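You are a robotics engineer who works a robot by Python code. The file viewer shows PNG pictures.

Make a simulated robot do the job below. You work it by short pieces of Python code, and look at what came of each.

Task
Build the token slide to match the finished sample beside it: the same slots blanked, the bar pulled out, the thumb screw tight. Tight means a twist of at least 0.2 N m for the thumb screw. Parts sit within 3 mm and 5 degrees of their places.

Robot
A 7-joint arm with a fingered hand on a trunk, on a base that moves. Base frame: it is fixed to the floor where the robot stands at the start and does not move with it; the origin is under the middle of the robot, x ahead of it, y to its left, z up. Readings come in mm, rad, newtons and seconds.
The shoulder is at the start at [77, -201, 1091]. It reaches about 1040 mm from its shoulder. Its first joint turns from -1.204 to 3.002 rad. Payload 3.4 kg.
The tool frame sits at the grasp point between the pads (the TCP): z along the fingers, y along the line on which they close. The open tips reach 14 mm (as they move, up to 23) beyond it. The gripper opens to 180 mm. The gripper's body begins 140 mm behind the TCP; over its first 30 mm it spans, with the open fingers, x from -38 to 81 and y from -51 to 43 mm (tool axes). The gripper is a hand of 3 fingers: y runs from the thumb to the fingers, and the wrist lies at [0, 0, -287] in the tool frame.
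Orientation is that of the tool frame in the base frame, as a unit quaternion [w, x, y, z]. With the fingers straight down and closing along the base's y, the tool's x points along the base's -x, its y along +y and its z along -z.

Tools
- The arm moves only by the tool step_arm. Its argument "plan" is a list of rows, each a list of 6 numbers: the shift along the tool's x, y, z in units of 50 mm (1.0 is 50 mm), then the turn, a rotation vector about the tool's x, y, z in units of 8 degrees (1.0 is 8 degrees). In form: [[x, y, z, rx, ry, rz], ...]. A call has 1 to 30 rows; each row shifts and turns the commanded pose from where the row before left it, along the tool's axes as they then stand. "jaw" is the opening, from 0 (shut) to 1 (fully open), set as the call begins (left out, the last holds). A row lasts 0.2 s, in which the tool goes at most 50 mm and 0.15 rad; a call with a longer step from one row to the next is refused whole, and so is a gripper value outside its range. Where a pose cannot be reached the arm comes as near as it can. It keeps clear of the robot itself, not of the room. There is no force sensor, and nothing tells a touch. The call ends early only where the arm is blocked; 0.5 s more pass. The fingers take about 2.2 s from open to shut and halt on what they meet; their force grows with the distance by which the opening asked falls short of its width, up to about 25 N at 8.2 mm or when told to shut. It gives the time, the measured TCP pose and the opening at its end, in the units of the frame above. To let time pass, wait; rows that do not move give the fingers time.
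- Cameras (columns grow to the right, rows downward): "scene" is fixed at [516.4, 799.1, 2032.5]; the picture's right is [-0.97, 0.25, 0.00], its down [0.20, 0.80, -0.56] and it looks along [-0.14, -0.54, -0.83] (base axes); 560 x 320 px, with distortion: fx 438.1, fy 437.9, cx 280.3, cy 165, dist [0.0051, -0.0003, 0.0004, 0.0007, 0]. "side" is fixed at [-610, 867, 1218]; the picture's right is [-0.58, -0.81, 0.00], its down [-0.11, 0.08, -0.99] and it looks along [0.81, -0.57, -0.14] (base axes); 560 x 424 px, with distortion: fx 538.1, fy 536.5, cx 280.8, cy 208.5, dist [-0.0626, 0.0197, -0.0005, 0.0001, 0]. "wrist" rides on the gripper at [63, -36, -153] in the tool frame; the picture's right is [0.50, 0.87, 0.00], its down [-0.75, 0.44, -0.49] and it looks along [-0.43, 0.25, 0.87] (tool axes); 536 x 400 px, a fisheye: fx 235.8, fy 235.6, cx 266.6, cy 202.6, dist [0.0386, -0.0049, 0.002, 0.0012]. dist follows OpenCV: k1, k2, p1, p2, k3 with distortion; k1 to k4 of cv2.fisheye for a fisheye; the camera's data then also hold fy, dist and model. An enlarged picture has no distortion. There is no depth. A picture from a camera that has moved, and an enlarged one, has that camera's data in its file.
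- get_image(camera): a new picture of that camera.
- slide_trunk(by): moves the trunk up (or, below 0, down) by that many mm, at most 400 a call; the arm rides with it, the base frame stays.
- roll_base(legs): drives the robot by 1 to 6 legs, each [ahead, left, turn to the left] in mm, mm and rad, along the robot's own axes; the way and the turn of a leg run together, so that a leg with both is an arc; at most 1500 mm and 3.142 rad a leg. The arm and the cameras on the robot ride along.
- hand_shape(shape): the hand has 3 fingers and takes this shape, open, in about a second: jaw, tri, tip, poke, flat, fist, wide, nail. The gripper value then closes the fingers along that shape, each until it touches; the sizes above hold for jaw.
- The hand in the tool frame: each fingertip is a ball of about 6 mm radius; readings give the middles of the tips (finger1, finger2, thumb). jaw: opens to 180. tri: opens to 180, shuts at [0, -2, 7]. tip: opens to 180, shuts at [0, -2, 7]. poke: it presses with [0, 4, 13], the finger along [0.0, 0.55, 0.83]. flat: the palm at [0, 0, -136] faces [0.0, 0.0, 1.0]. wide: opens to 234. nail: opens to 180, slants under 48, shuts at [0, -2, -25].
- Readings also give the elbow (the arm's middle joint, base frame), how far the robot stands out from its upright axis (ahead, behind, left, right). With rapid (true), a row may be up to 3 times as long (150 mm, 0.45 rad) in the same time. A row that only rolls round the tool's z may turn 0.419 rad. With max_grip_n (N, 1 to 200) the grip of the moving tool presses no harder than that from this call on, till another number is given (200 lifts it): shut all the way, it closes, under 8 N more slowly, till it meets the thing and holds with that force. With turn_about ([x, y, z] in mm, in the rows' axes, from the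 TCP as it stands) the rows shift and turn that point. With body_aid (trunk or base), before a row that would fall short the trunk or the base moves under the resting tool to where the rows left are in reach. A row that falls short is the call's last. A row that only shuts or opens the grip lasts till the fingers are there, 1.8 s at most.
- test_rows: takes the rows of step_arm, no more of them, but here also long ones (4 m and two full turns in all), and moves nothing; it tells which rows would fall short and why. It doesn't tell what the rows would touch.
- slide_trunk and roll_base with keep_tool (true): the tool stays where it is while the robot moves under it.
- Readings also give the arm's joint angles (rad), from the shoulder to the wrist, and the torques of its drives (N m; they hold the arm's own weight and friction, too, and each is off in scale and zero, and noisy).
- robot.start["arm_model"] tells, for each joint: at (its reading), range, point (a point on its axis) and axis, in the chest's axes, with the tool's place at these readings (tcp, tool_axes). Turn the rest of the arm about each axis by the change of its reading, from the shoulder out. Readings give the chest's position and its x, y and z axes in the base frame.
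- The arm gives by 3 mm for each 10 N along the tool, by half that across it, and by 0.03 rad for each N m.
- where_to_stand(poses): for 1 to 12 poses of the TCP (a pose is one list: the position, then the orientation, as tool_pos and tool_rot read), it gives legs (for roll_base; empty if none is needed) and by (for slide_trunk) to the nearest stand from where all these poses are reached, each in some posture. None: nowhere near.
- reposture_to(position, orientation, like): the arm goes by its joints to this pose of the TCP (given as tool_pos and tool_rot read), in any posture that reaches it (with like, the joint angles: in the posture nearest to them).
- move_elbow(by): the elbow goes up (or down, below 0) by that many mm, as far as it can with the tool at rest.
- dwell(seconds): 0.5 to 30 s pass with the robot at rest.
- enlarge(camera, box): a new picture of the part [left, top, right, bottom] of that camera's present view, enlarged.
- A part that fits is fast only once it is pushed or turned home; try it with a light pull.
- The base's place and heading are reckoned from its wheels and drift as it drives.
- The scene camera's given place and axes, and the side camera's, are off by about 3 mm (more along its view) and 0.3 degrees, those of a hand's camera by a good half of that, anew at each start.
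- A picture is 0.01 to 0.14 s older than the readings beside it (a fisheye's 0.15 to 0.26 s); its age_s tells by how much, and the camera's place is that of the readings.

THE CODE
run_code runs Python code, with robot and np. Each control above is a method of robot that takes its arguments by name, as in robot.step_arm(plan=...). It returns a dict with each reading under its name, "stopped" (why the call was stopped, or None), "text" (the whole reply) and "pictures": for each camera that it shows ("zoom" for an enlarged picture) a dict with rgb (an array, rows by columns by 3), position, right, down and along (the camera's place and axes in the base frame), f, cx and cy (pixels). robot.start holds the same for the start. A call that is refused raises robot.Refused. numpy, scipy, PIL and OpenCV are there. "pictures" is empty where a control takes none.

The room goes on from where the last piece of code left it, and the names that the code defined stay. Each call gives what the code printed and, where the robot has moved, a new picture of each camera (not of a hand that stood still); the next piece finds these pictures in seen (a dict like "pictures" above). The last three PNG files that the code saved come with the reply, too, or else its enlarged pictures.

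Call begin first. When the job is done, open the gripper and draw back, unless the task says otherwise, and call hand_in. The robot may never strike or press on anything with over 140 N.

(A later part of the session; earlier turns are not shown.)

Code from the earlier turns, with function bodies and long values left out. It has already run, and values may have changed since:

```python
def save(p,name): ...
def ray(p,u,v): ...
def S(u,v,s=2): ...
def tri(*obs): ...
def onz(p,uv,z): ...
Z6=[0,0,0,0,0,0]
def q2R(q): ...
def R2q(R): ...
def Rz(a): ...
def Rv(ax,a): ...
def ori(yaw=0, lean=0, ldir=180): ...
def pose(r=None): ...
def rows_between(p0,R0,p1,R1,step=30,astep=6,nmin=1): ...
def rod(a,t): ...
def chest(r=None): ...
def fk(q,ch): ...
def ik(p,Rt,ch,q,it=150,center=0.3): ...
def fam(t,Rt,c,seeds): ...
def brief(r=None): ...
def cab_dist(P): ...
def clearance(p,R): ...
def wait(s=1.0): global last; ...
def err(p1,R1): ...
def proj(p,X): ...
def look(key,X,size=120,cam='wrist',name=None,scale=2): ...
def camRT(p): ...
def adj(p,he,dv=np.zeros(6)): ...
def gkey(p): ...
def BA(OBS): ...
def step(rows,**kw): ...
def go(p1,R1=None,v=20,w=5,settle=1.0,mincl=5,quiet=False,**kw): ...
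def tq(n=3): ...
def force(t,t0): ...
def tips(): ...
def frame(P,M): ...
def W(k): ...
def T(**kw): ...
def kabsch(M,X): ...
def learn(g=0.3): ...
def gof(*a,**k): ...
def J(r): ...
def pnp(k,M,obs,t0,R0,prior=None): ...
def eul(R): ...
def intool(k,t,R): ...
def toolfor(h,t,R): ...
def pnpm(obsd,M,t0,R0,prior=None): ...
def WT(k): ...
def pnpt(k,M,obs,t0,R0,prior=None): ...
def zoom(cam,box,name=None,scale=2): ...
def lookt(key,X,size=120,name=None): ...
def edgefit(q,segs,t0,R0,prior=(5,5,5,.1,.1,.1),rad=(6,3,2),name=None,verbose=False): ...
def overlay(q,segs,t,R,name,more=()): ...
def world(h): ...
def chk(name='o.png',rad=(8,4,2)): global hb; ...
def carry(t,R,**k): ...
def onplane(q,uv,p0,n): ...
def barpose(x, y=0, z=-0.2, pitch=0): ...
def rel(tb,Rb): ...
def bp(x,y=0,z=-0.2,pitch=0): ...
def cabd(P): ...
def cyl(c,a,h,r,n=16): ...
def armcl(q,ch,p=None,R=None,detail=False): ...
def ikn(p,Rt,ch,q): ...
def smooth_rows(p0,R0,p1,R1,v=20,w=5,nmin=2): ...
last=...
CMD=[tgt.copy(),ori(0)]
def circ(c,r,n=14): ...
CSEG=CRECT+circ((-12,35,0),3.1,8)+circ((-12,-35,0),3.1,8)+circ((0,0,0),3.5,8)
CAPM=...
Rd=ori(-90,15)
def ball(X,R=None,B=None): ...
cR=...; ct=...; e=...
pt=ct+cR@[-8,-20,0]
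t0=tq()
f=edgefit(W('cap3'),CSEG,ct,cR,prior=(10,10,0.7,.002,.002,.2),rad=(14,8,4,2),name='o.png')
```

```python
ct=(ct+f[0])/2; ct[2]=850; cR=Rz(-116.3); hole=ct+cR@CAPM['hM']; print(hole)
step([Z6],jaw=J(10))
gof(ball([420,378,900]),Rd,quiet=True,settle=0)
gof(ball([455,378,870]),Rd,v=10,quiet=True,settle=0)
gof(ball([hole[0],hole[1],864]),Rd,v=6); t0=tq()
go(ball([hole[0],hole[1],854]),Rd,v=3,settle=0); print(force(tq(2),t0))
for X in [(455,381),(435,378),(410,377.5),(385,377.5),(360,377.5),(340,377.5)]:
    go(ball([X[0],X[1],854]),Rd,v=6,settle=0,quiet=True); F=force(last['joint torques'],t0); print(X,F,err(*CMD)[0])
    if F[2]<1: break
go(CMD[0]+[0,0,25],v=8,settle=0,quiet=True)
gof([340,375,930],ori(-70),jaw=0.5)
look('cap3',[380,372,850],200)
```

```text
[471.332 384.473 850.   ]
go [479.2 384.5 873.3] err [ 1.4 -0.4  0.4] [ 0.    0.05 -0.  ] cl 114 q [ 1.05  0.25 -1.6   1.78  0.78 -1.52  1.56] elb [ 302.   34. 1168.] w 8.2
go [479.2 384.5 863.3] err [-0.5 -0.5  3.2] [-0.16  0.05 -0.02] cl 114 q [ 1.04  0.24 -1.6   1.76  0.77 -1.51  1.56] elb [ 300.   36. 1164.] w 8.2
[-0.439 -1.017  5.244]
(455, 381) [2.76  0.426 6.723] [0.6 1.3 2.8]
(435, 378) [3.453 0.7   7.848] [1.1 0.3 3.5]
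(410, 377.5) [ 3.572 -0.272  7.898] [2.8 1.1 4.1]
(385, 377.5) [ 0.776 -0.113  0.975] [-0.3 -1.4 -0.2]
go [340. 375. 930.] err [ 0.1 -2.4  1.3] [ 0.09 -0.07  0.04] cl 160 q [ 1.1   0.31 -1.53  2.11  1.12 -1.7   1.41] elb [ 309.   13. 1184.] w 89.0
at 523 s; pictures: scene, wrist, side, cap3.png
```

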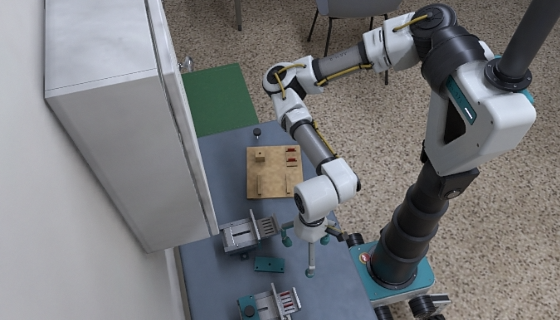

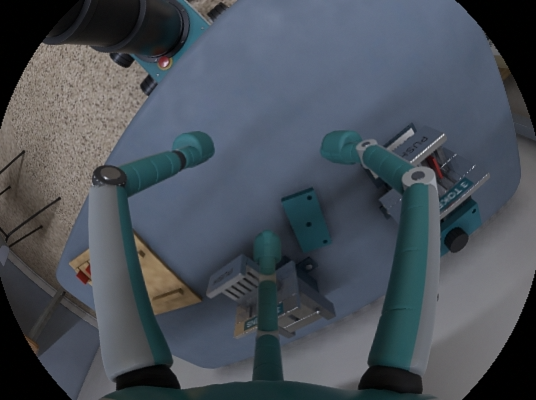

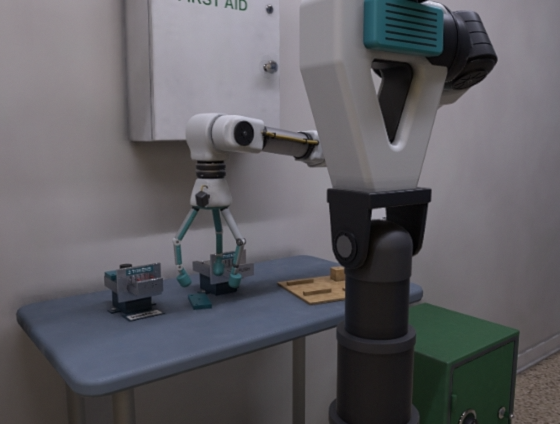

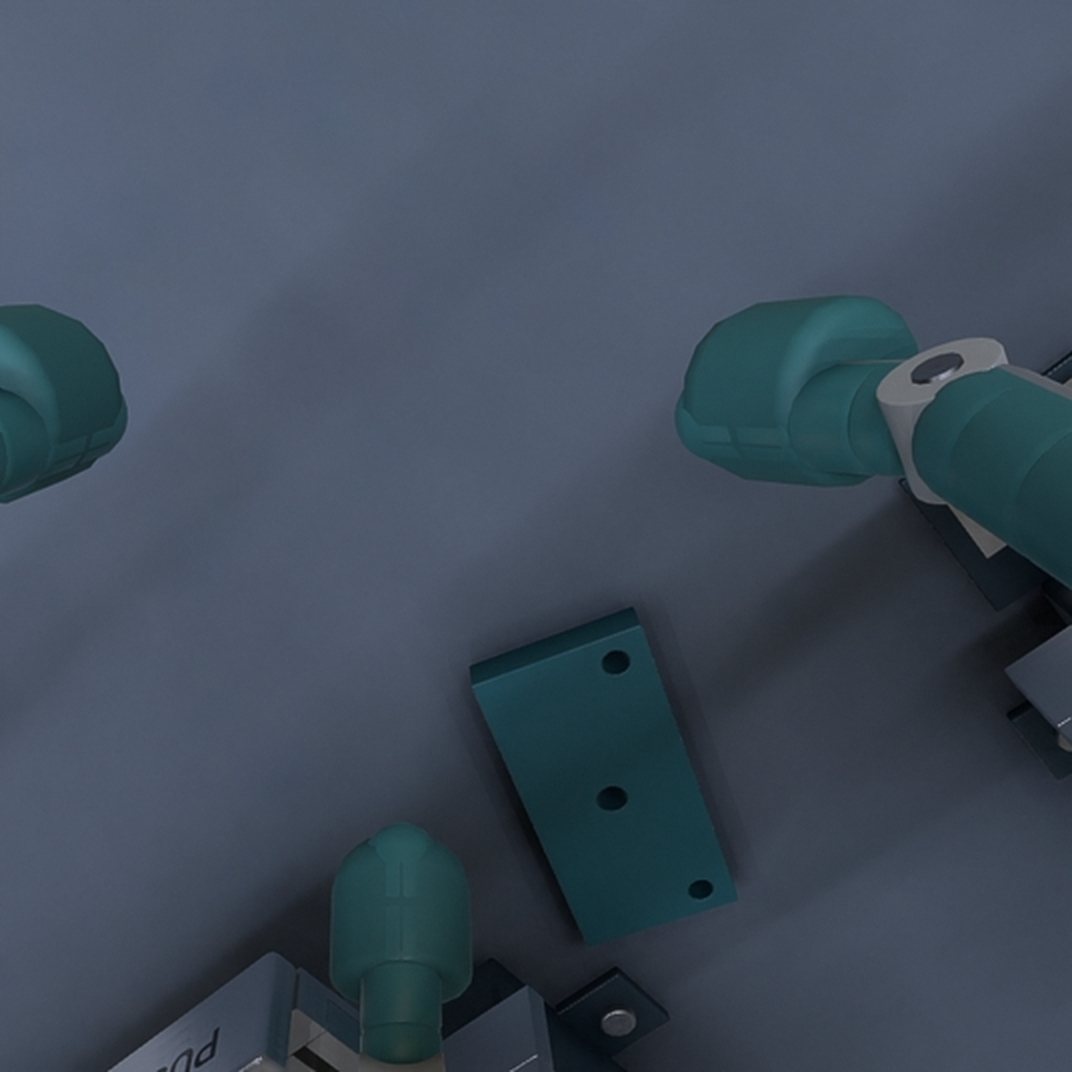

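```python
ct,cR,e=pnp('cap3',CAPM,dict(hM=(616,662),c=(612,798),hP=(700,889),fP=(738,898),rP=(587,945),fM=(639,624),rM=(472,686)),np.array([445,360,850.2]),Rz(250),prior=(25,25,0.5,.002,.002,.5)); print(ct,eul(cR),e)
hole=ct+cR@CAPM['hM']; print(hole)
step([Z6],jaw=J(10))
gof(ball([hole[0]-20,378,885]),Rd,quiet=True,settle=0)
gof(ball([hole[0],hole[1],864]),Rd,v=6); t0=tq()
go(ball([hole[0],hole[1],854.5]),Rd,v=3,settle=0); print(force(tq(2),t0))
for d in (18,36,54,72):
    go(ball([hole[0]-d,hole[1]+d*0.1,854.5]),Rd,v=6,settle=0,quiet=True); F=force(last['joint torques'],t0); print(d,F,err(*CMD)[0])
    if F[2]<1.5: break
go(CMD[0]+[0,0,25],v=8,settle=0,quiet=True)
gof([350,375,925],ori(-100),jaw=0.5)
look('cap3',[385,372,850],170)
```

```text
[442.233 354.747 849.46 ] [-107.04   -0.     -0.05] 0.5060563367098819
[412.287 376.477 849.491]
go [420.1 376.5 873.3] err [-0.3  2.3  0.2] [ 0.1  -0.19 -0.15] cl 168 q [ 1.01  0.3  -1.64  1.96  0.72 -1.6   1.68] elb [ 293.   17. 1152.] w 6.7
go [420.1 376.5 863.8] err [-0.8  1.   3.3] [ 0.08 -0.19  0.01] cl 168 q [ 1.    0.29 -1.65  1.94  0.71 -1.58  1.68] elb [ 290.   18. 1150.] w 7.2
[-0.022 -1.114  5.615]
18 [ 0.84   0.034 -0.852] [ 0.5 -1.   0.3]
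go [350. 375. 925.] err [-0.7 -0.9 -1.3] [ 0.07 -0.09 -0.14] cl 158 q [ 1.06  0.3  -1.5   2.07  1.09 -1.72  1.89] elb [ 304.   13. 1173.] w 89.8
at 540 s; pictures: scene, wrist, side, cap3.png
```

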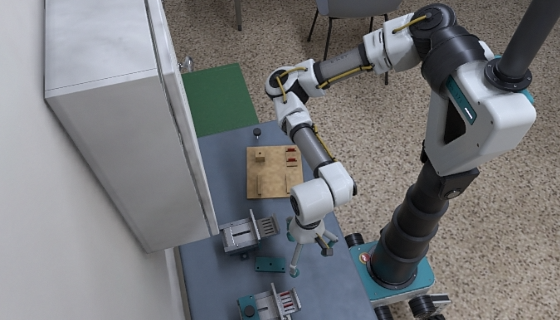

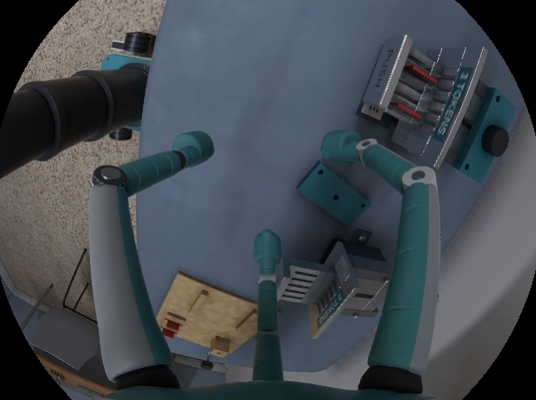

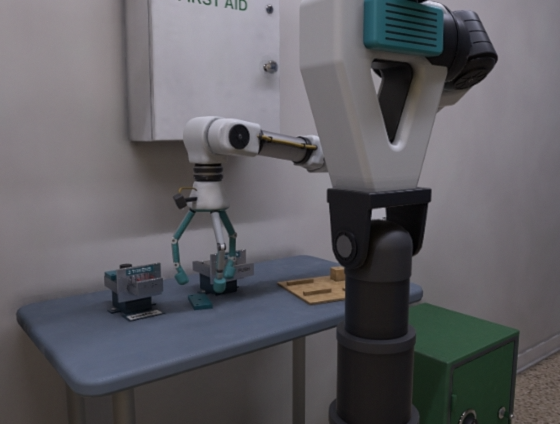

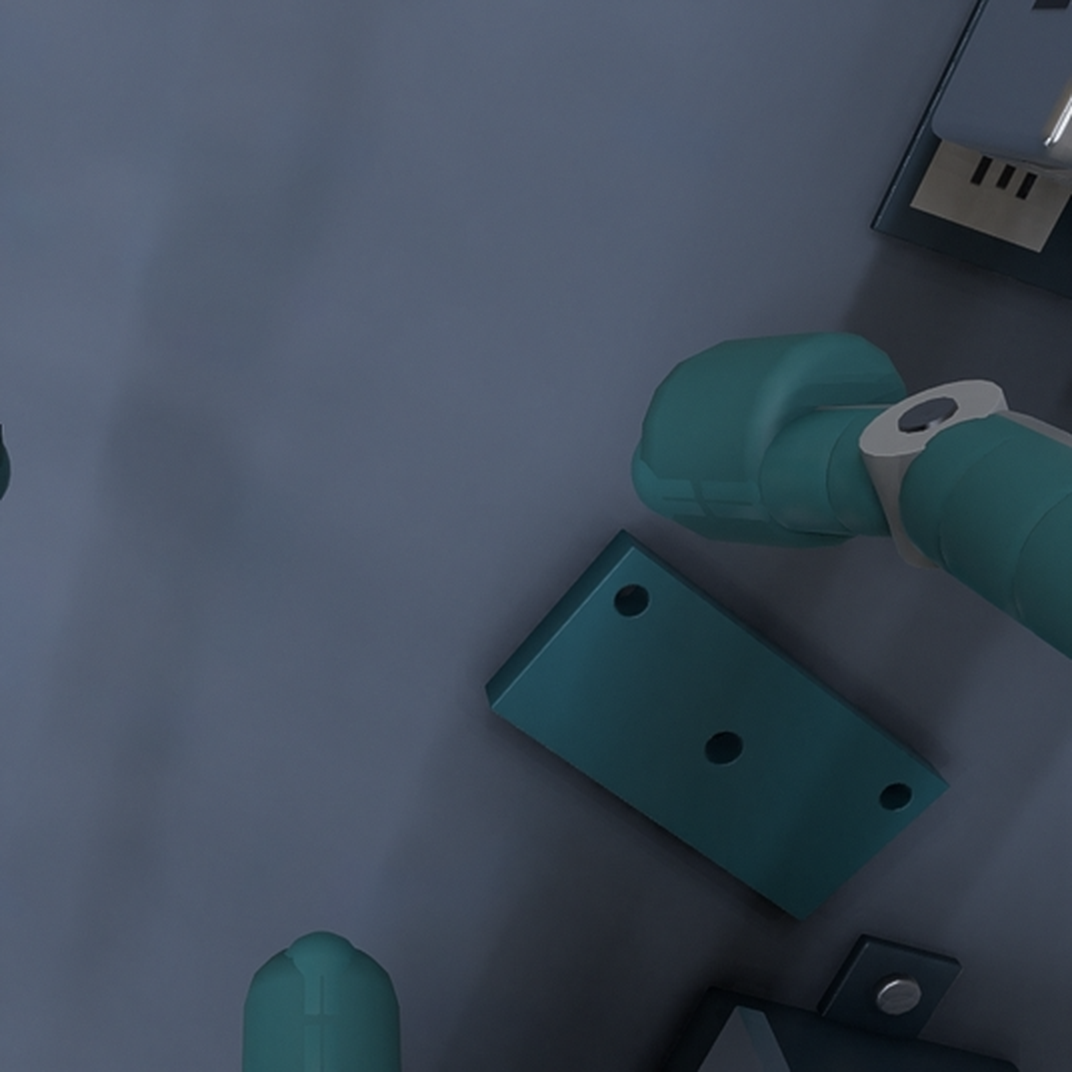

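```python
f=edgefit(W('cap3'),CSEG,ct,cR,prior=(10,10,0.7,.002,.002,.2),rad=(14,8,4,2)); print(f[0],eul(f[1]),f[2])
ct=f[0]; cR=Rz(eul(f[1])[0]); c0=ct+cR@[0,-8,0]
step([Z6],jaw=J(14))
gof([400,375,900],ori(-60),quiet=True,settle=0)
gof([c0[0],c0[1],872],ori(-60),v=8); t0=tq()
go([c0[0],c0[1],863],v=3,settle=0); print(force(tq(2),t0))
for d in (15,35,55):
    go([c0[0]-d,c0[1]+d*0.35,863],v=6,settle=0,quiet=True); F=force(last['joint torques'],t0); print(d,F,err(*CMD)[0],last['fingertips'])
    if F[2]<1.5: break
go(CMD[0]+[0,0,25],v=8,settle=0,quiet=True)
gof([360,378,915],ori(-107),jaw=0.5)
look('cap3',[390,372,850],170)
```

```text
[439.075 355.607 848.885] [-105.61    0.22    0.72] (0.11, 0.97)
go [431.4 357.8 872. ] err [ 0.   1.5 -0.8] [ 0.2  -0.11 -0.  ] cl 80 q [ 1.13  0.31 -1.6   1.8   1.12 -1.51  0.99] elb [ 313.   15. 1194.] w 15.8
go [431.4 357.8 863. ] err [-1.7 -0.6  1.7] [ 0.22  0.01 -0.  ] cl 80 q [ 1.12  0.31 -1.61  1.79  1.11 -1.5   0.99] elb [ 312.    8. 1191.] w 15.8
[0.242 0.647 2.416]
15 [ 2.115 -0.324  5.054] [ 1.2 -1.6  1.6] [[12.8, 6.8, 6.7], [-13.1, 7.7, 8.5], [0.2, -13.7, 8.1]]
35 [ 0.693 -0.436  2.378] [-0.8 -1.9  0.9] [[12.8, 6.8, 6.7], [-11.7, 7.0, 6.7], [-0.3, -13.8, 6.7]]
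55 [ 0.28  -0.204  0.798] [ 0.9 -2.2  0.8] [[12.8, 6.8, 6.7], [-12.2, 6.9, 8.4], [-0.3, -13.8, 6.7]]
go [360. 378. 915.] err [-1.6 -1.  -0.4] [0.05 0.32 0.17] cl 133 q [ 1.03  0.29 -1.48  2.02  1.07 -1.73  1.97] elb [ 298.   20. 1163.] w 89.9
at 564 s; pictures: scene, wrist, side, cap3.png
```

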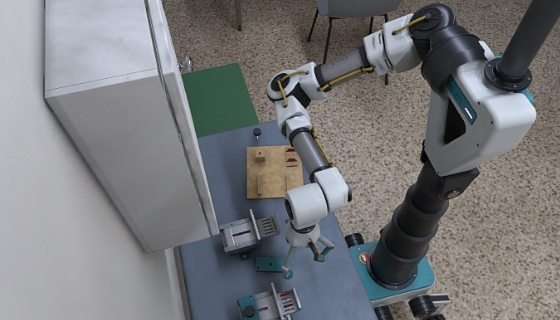

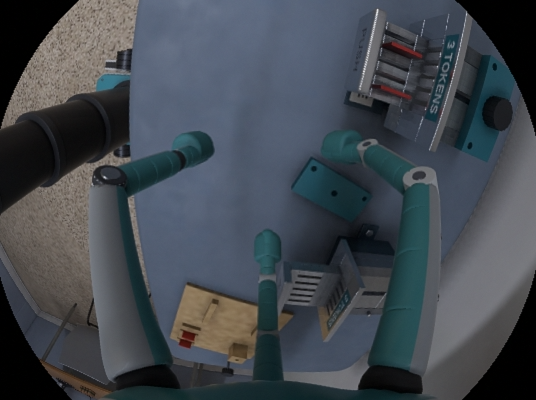

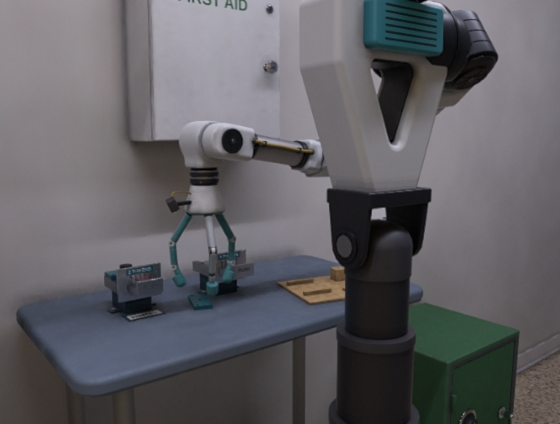

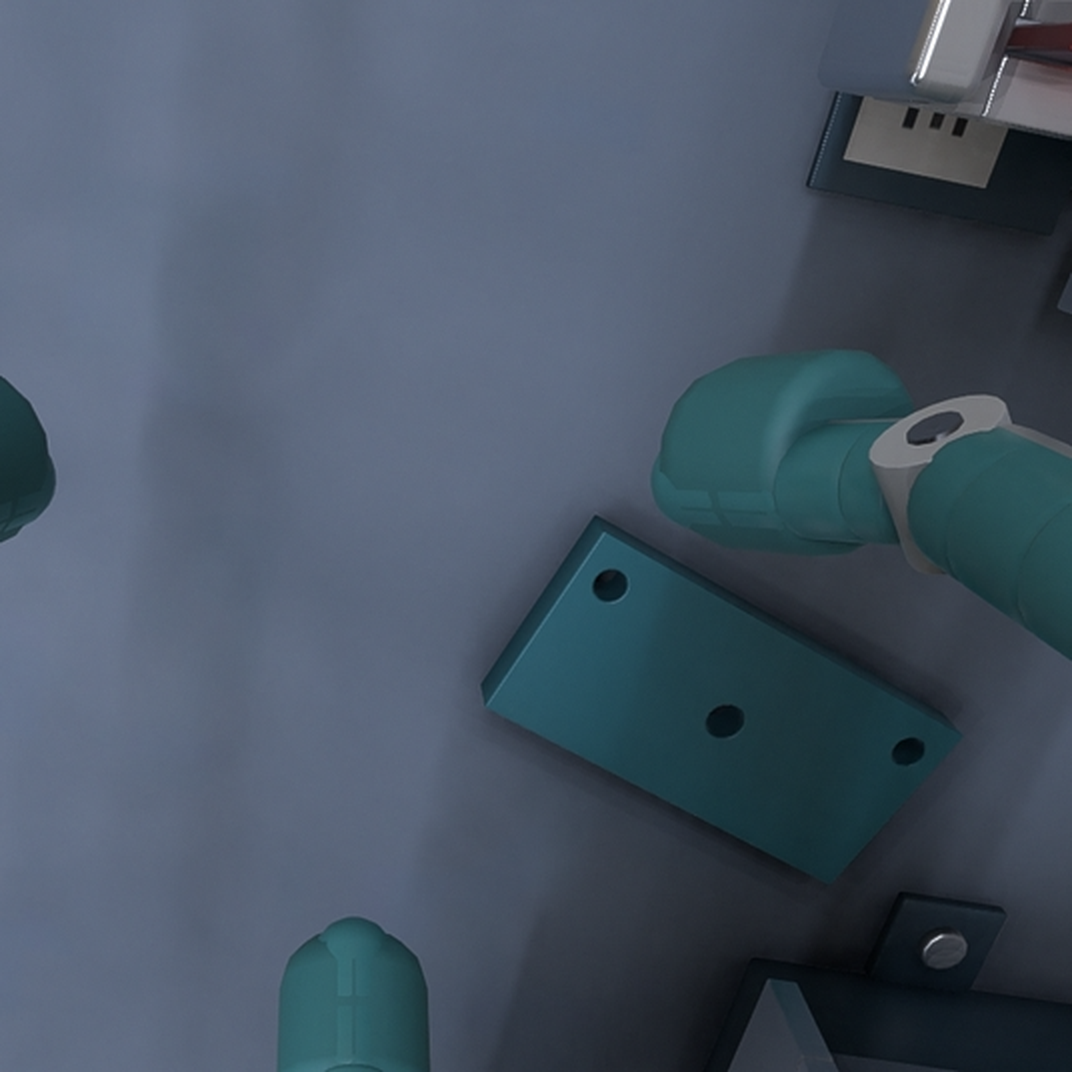

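```python
f=edgefit(W('cap3'),CSEG,ct,cR,prior=(10,10,0.7,.002,.002,.2),rad=(14,8,4,2)); print(f[0],eul(f[1]),f[2])
ct=(ct+f[0])/2; ct[2]=850; ca=eul(f[1])[0]; cR=Rz(ca)
pg=ct+cR@[0,16,0]; Rg=ori(ca+180)
gof([380,375,990],ori(-20),jaw=J(35),settle=0,quiet=True)
gof([pg[0],pg[1],975],Rg)
gof([pg[0],pg[1],885],Rg,v=12)
look('cap4',ct,150); look('cap4c',ct+[0,-30,30],300,cam='scene')
p,R=pose(); hc=edgefit(WT('cap4'),CSEG,R.T@(ct-p),R.T@cR,prior=(5,5,2,.003,.003,.1),rad=(10,5,2),name='cap4.png'); print(hc[0],eul(hc[1]),hc[2])
```

```text
[439.451 354.489 847.774] [-105.59    0.4     1.14] (0.08, 0.98)
go [454.7 350.7 975. ] err [ 1.6 -0.6 -1.6] [ 0.27  0.21 -0.1 ] cl 56 q [ 1.39  0.33 -1.62  1.85  1.37 -1.51 -1.34] elb [ 344.   -0. 1290.] w 57.7
go [454.7 350.7 885. ] err [-1.8  0.1  0.1] [ 0.27  0.21 -0.1 ] cl 55 q [ 1.27  0.31 -1.7   1.76  1.24 -1.41 -1.36] elb [ 333.   12. 1242.] w 57.7
[-0.77  16.537 35.824] [  0.08   1.47 179.52] (0.26, 0.78)
at 581 s; pictures: scene, wrist, side, cap4c.png, cap4.png
```

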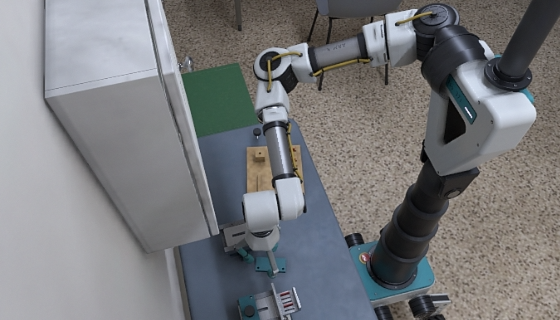

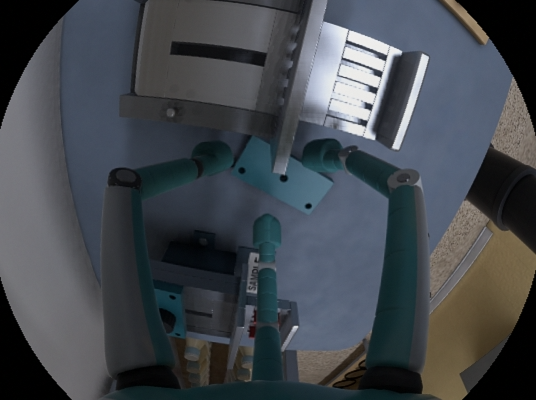

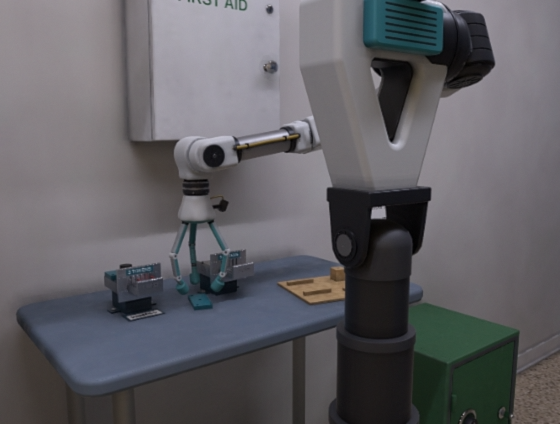

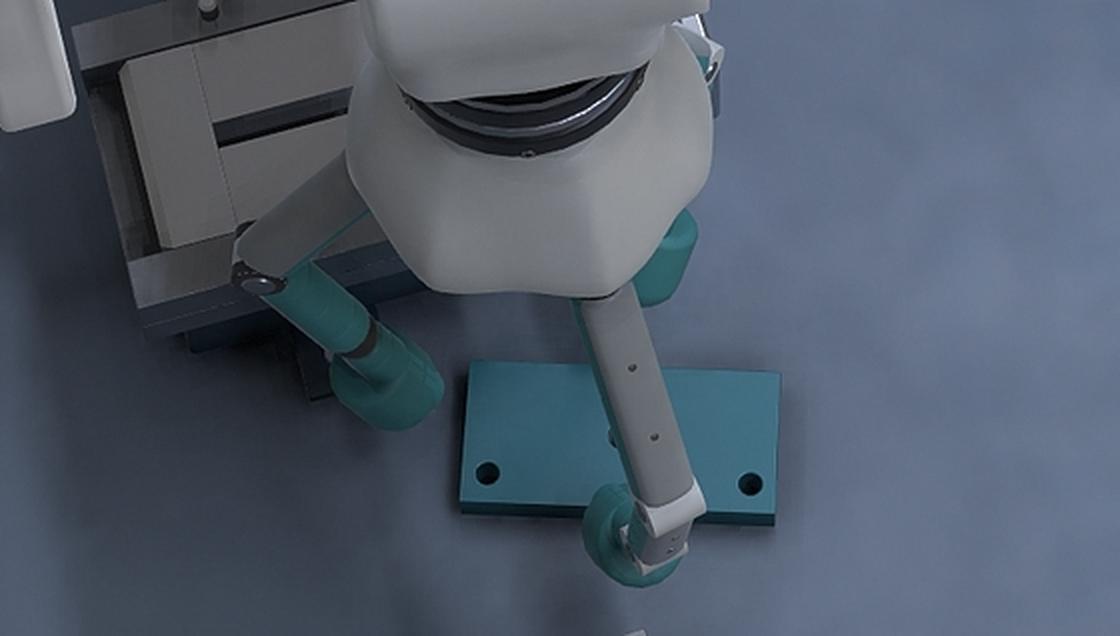

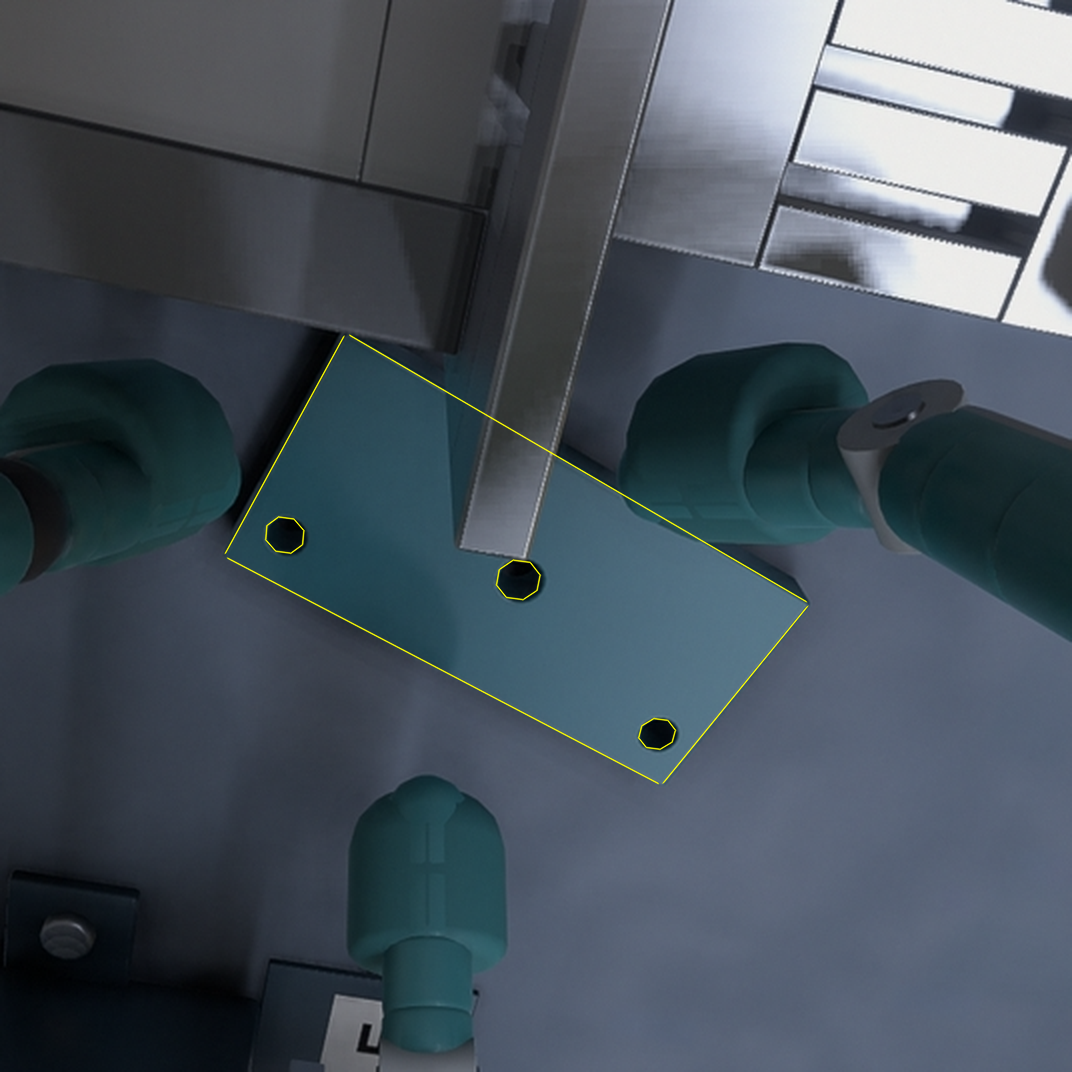

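```python
go([pg[0],pg[1],868],Rg,v=8,settle=0.5,quiet=True); t0=tq()
for z in (861,857,855,853.5):
    go([pg[0],pg[1],z],Rg,v=4,settle=0,quiet=True); F=force(tq(2),t0); print(z,F,err(*CMD)[0])
    if np.linalg.norm(F)>2.5: break
def chc(name='o.png',rad=(8,4,2),prior=(5,5,5,.1,.1,.1)):
    global hc
    z=lookt('cur',[0,15,5],130,name); hc=edgefit(WT('cur'),CSEG,hc[0],hc[1],rad=rad,name=name,prior=prior); print('t',last['t'],'cap in hand',hc[0].round(1),eul(hc[1]),hc[2],'w',last['gripper_width'],'balls z',[round(float((hc[1].T@(np.array(f)-hc[0]))[2]),1) for f in last['fingertips']],last['fingertips'])
hc=(hc[0]*[1,1,0]+[0,0,4.5],hc[1]); chc('o1.png')
step([Z6],jaw=J(30.5)); step([Z6],jaw=0,max_grip_n=10)
for i in range(4): wait(0.5); print(last['gripper_width'],last['fingertips'])
hc=(np.array([0,last['fingertips'][2][1]+5+41.6,4]),hc[1]); chc('o2.png'); print(force(tq(2),t0))
```

```text
861 [0.041 0.009 0.145] [-1.3  0.6 -1.4]
857 [0.024 0.002 0.081] [-0.3 -0.3 -0.3]
855 [-0.023 -0.177  0.85 ] [-0.3 -1.6 -0.1]
853.5 [ 0.288 -1.004  3.999] [-1.3 -0.4  1.3]
t 591.4 cap in hand [-1.4 17.2  6. ] [ -0.16   1.35 179.27] (0.19, 0.71) w 57.4 balls z [-2.1, -0.8, -0.7] [[31.4, 17.2, 7.3], [-29.8, 18.4, 7.4], [0.3, -35.7, 7.3]]
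29.8 [[26.3, 14.6, 7.6], [-27.0, 16.2, 6.9], [0.5, -11.2, 6.4]]
23.8 [[26.3, 14.6, 7.6], [-26.2, 14.8, 6.2], [0.4, -4.5, 6.9]]
21.4 [[24.0, 11.6, 6.5], [-24.5, 10.8, 6.0], [0.2, 1.4, 5.1]]
20.8 [[24.0, 11.6, 6.5], [-23.9, 12.5, 6.3], [0.2, 1.4, 5.1]]
t 595.5 cap in hand [-0.8 47.3  5.1] [ -0.65   0.81 179.62] (0.18, 0.75) w 20.8 balls z [-1.5, -0.7, 0.3] [[24.0, 11.6, 6.5], [-23.9, 12.5, 6.3], [0.2, 1.4, 5.1]]
[ 0.397 -0.304  1.329]
at 596 s; pictures: scene, wrist, side, o1.png, o2.png
```

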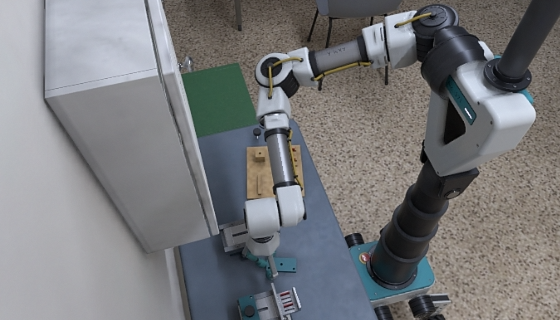

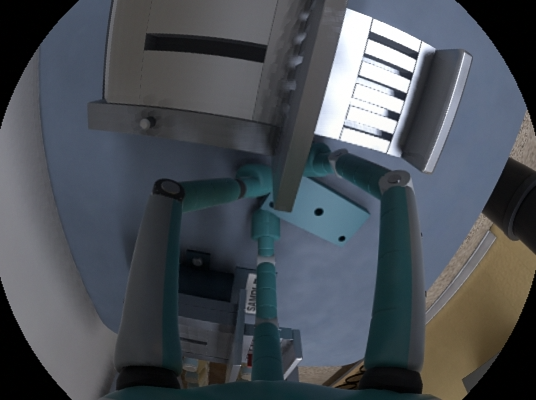

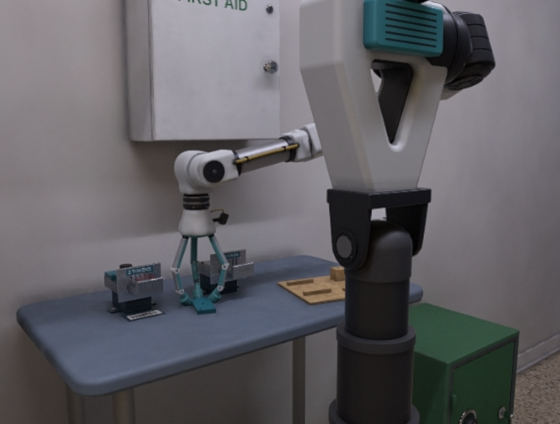

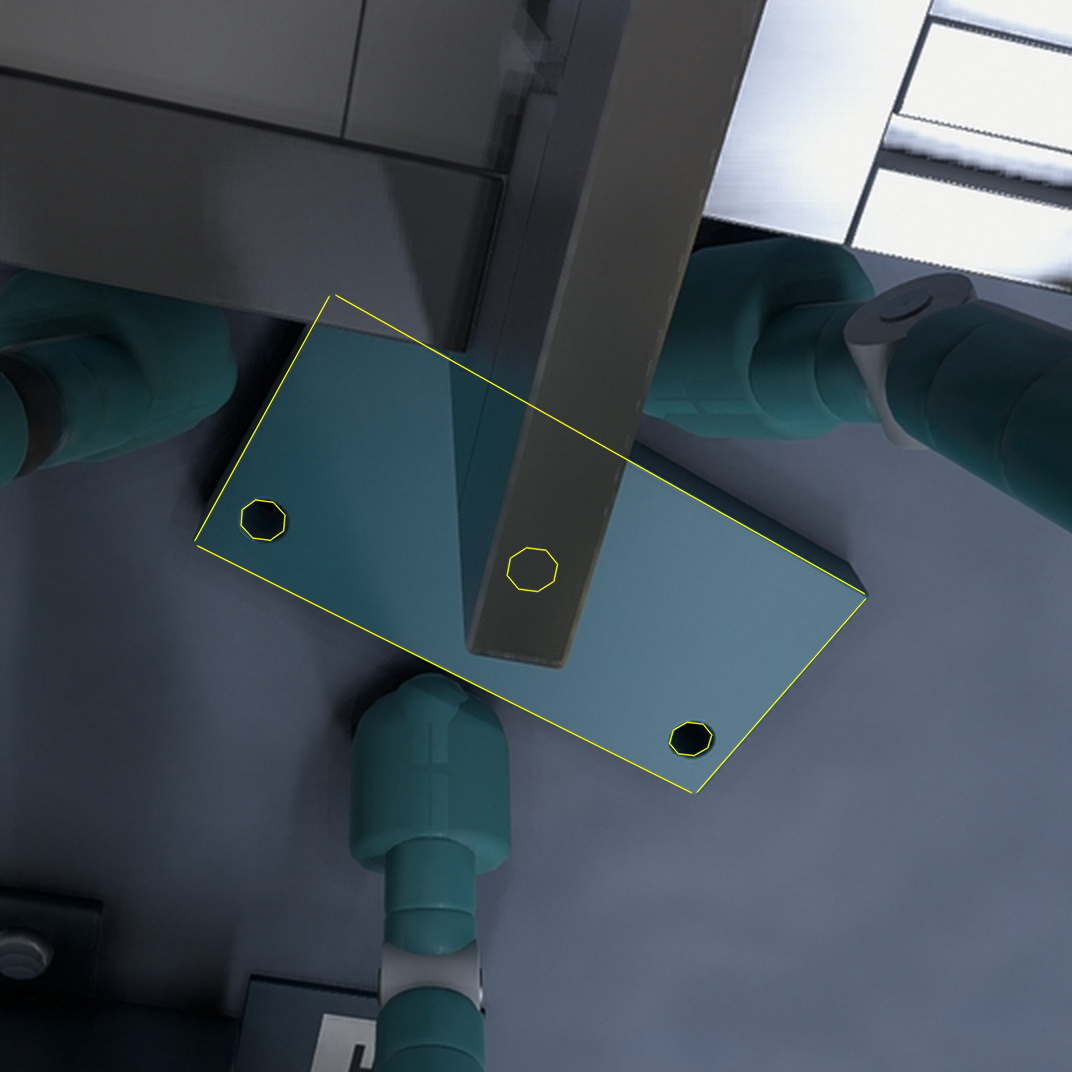

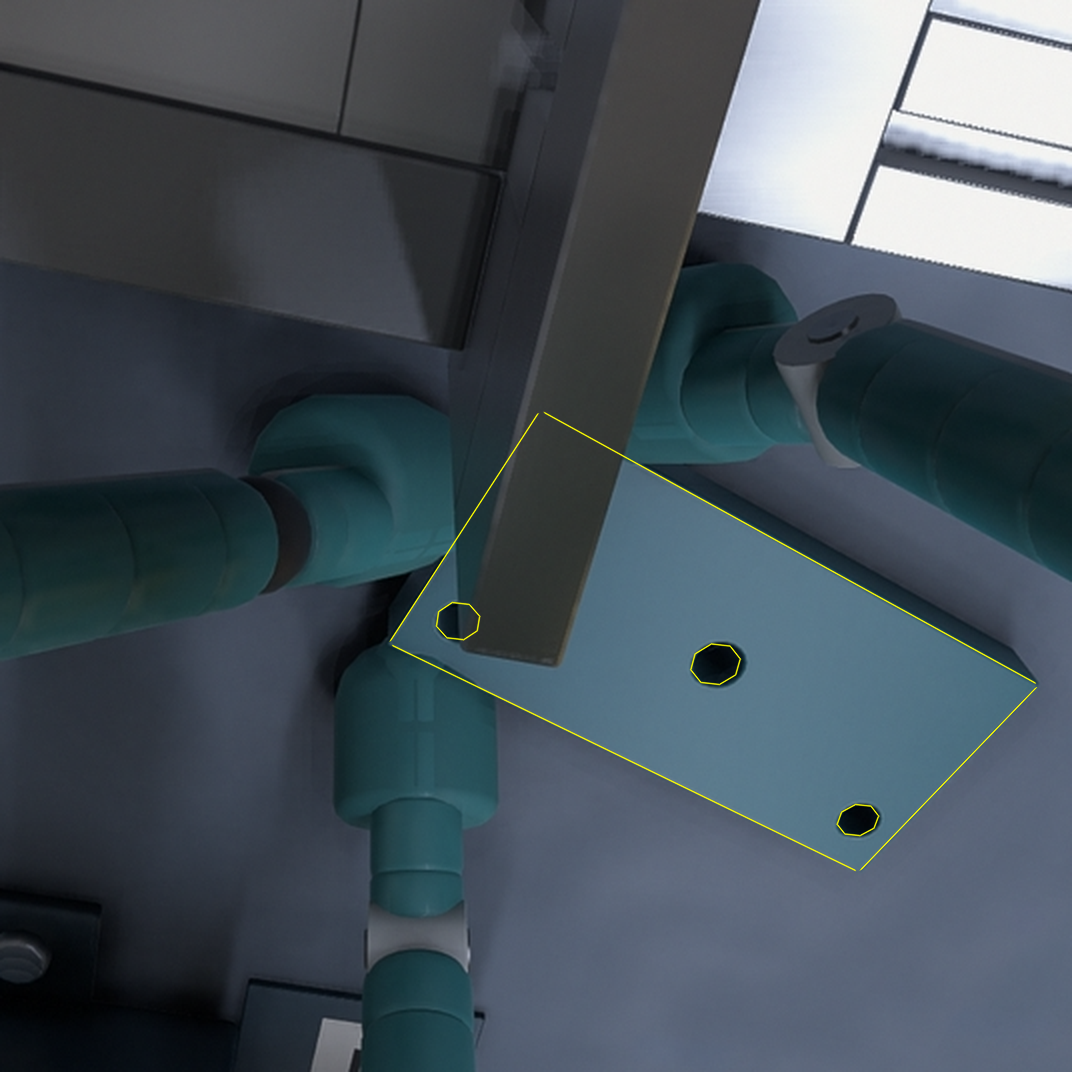

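```python
go(CMD[0]+[-45,19,0.8],v=6,settle=0); chc('o1.png')
ct,cR=world(hc); print(ct,eul(cR))
step([Z6],jaw=J(35)); wait(0.3)
go(CMD[0]+[-5,3,25],v=8,settle=0,quiet=True)
gof([360,380,975],ori(20),settle=0,quiet=True)
ca=eul(cR)[0]; ct[2]=850; cR=Rz(ca); pg=ct+cR@[0,-16,0]; Rg=ori(ca)
gof([pg[0],pg[1],960],Rg,settle=0,quiet=True)
gof([pg[0],pg[1],885],Rg,v=12)
p,R=pose(); hc=(R.T@(ct-p),R.T@cR); chc('o2.png',rad=(14,8,4,2),prior=(5,5,2,.003,.003,.1))
```

```text
go [409.7 369.7 854.3] err [ 0.   0.1 -0.8] [-0.02 -0.16  0.06] cl 61 q [ 1.22  0.28 -1.76  1.83  1.16 -1.39 -1.25] elb [ 326.   19. 1219.] w 20.0
t 599.4 cap in hand [-0.6 47.2  5.1] [ -0.79   0.93 179.48] (0.15, 0.8) w 20.0 balls z [-0.8, -0.5, -1.1] [[23.8, 12.5, 5.8], [-23.9, 12.5, 6.3], [0.2, 0.0, 6.6]]
[364.422 383.016 849.203] [-104.8    -0.93   -0.52]
Traceback (most recent call last):
  File "code72", line 4, in <module>
    step([Z6],jaw=J(35)); wait(0.3)
                          ~~~~^^^^^
  File "code19", line 30, in wait
    last=robot.dwell(seconds=s); return last
Refused: 0.3 is not a number from 0.5 to 30
at 601 s; pictures: scene, wrist, side, o1.png
```

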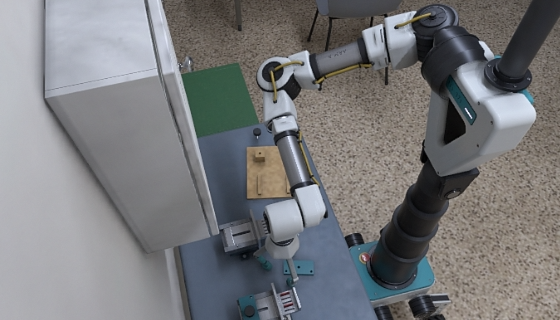

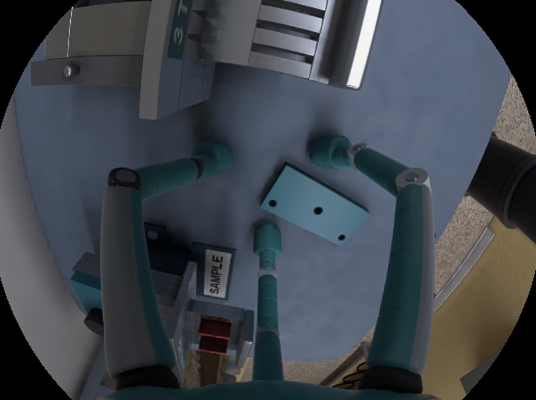

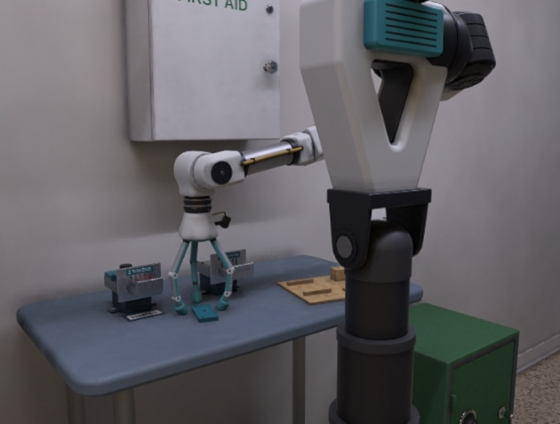

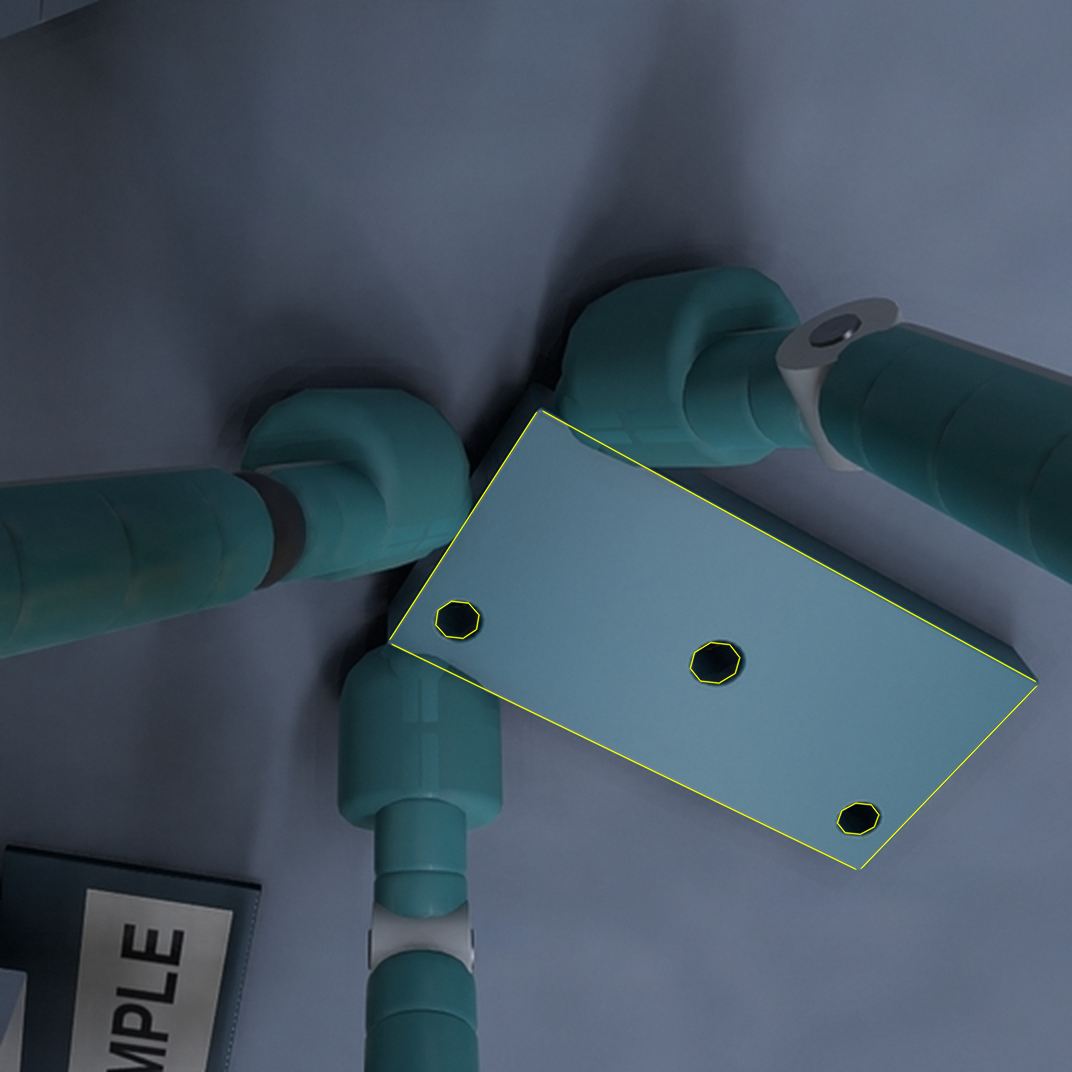

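```python
print(last['fingertips']); wait(0.5); print(last['fingertips'],last['gripper_width'])
go(CMD[0]+[-5,3,25],v=8,settle=0,quiet=True)
gof([360,380,975],ori(20),settle=0,quiet=True)
ca=eul(cR)[0]; ct[2]=850; cR=Rz(ca); pg=ct+cR@[0,-16,0]; Rg=ori(ca)
gof([pg[0],pg[1],960],Rg,settle=0,quiet=True)
gof([pg[0],pg[1],885],Rg,v=12)
p,R=pose(); hc=(R.T@(ct-p),R.T@cR); chc('o2.png',rad=(14,8,4,2),prior=(5,5,2,.003,.003,.1))
```

```text
[[35.8, 19.9, 6.2], [-35.1, 21.2, 6.7], [-0.3, -32.0, 7.0]]
[[29.0, 17.2, 6.2], [-29.0, 17.0, 7.1], [-0.3, -34.7, 7.5]] 55.6
go [349.  387.1 885. ] err [-1.3  1.   0.1] [-0.02 -0.16 -0.06] cl 151 q [ 1.03  0.27 -1.57  1.99  1.03 -1.65  1.96] elb [ 301.   25. 1162.] w 57.6
t 619.0 cap in hand [-1.4 17.3 36.3] [ 179.89   -1.26 -178.36] (0.13, 0.84) w 57.6 balls z [29.3, 28.3, 30.2] [[30.7, 17.3, 6.3], [-31.2, 18.3, 8.6], [-0.3, -34.7, 7.5]]
at 619 s; pictures: scene, wrist, side, o2.png
```

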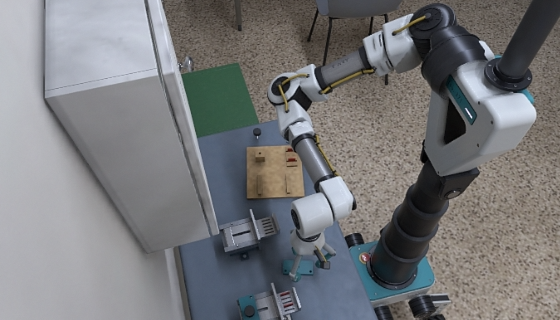

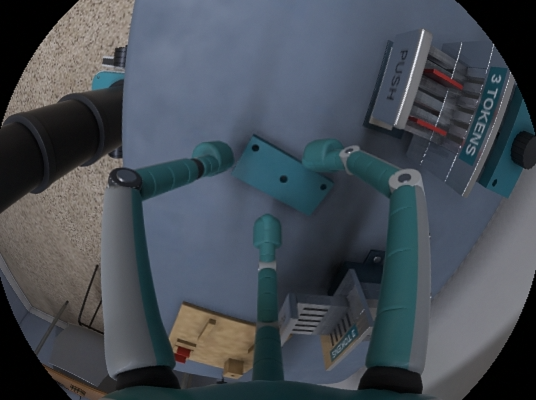

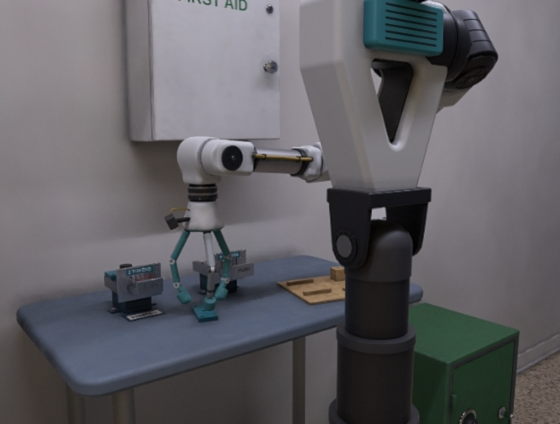

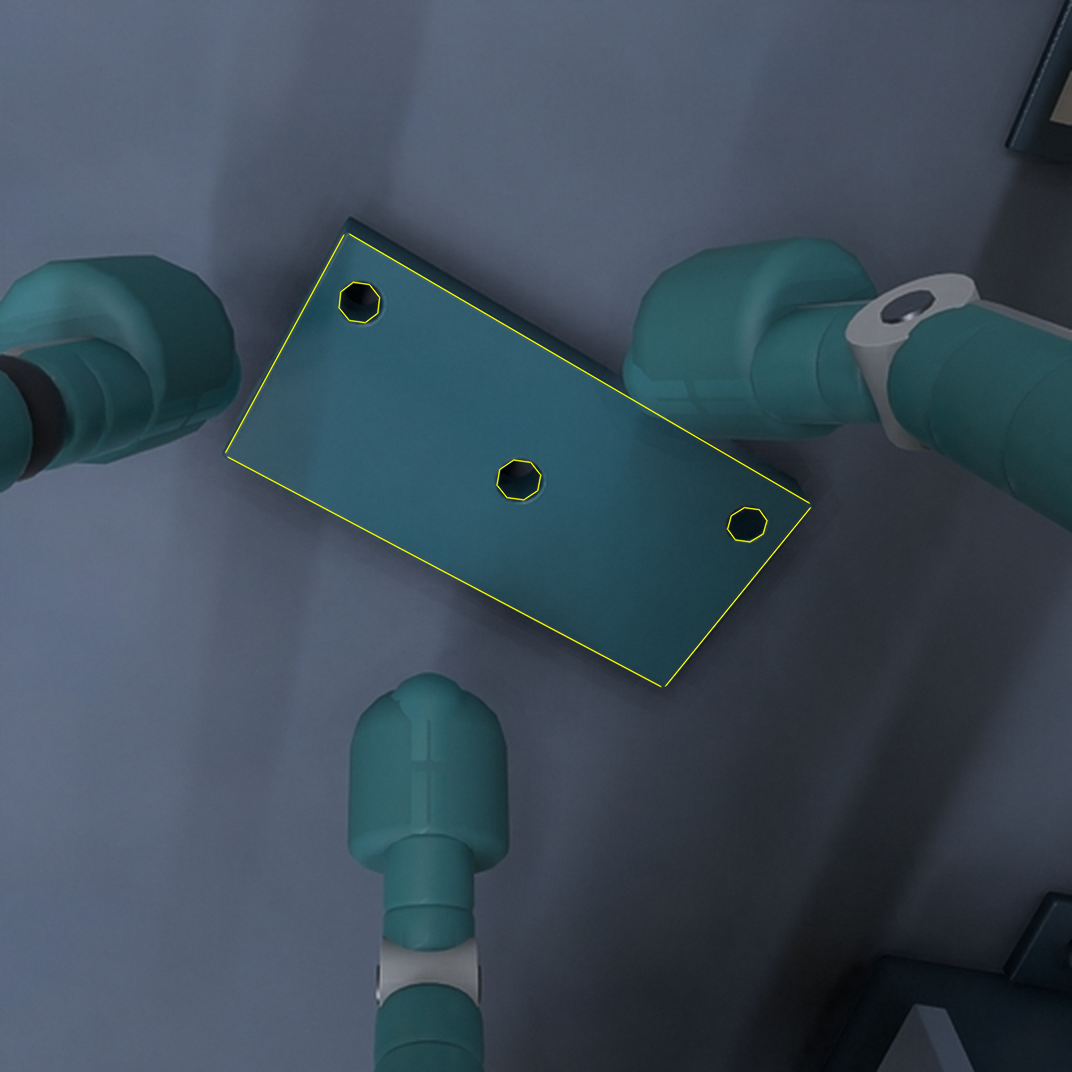

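```python
go([pg[0],pg[1],866],Rg,v=8,settle=0.5,quiet=True); t0=tq()
for z in (858,855,853.5):
    go([pg[0],pg[1],z],Rg,v=4,settle=0,quiet=True); F=force(tq(2),t0); print(z,F,err(*CMD)[0])
    if np.linalg.norm(F)>2.5: break
hc=(hc[0]*[1,1,0]+[0,0,5.5],hc[1]); chc('o1.png')
step([Z6],jaw=J(31),max_grip_n=12); wait(0.5); print(last['gripper_width'],last['fingertips'])
step([Z6],jaw=J(26))
for i in range(5): wait(0.5); print(last['gripper_width'],last['fingertips'])
hc=(np.array([0,last['fingertips'][2][1]+5.5+41.6,5]),hc[1]); chc('o2.png'); print(force(tq(2),t0))
```

```text
858 [-0.084 -0.025 -0.004] [ 0.2 -1.7 -0.4]
855 [-0.203 -0.179  0.575] [-0.8 -2.4 -0.2]
853.5 [ 0.621 -0.636  2.531] [-1.3 -1.5  2. ]
t 628.2 cap in hand [ 0.2 17.7  5.9] [ 179.98   -1.08 -178.73] (0.11, 0.87) w 58.7 balls z [-0.9, -0.5, 0.1] [[30.7, 17.3, 6.3], [-31.2, 18.3, 7.0], [-0.3, -36.3, 7.0]]
49.9 [[27.1, 16.1, 6.5], [-26.0, 15.0, 7.0], [-0.1, -30.5, 7.8]]
43.6 [[24.5, 11.4, 5.8], [-24.1, 13.3, 5.7], [0.5, -24.4, 5.3]]
43.2 [[24.5, 11.4, 5.8], [-24.1, 13.3, 5.7], [0.5, -24.4, 5.3]]
43.2 [[24.5, 11.4, 5.8], [-24.1, 13.3, 5.7], [0.5, -24.4, 5.3]]
43.4 [[24.5, 11.4, 5.8], [-24.1, 13.3, 5.7], [0.2, -23.4, 6.1]]
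43.4 [[24.5, 11.4, 5.8], [-24.1, 13.3, 5.7], [0.2, -23.4, 6.1]]
t 634.1 cap in hand [-0.2 22.9  5.3] [ 179.25   -0.95 -178.74] (0.15, 0.79) w 43.4 balls z [-0.7, 0.2, 0.2] [[24.5, 11.4, 5.8], [-24.1, 13.3, 5.7], [0.2, -23.4, 6.1]]
[-0.522 -0.167  1.139]
at 635 s; pictures: scene, wrist, side, o1.png, o2.png
```

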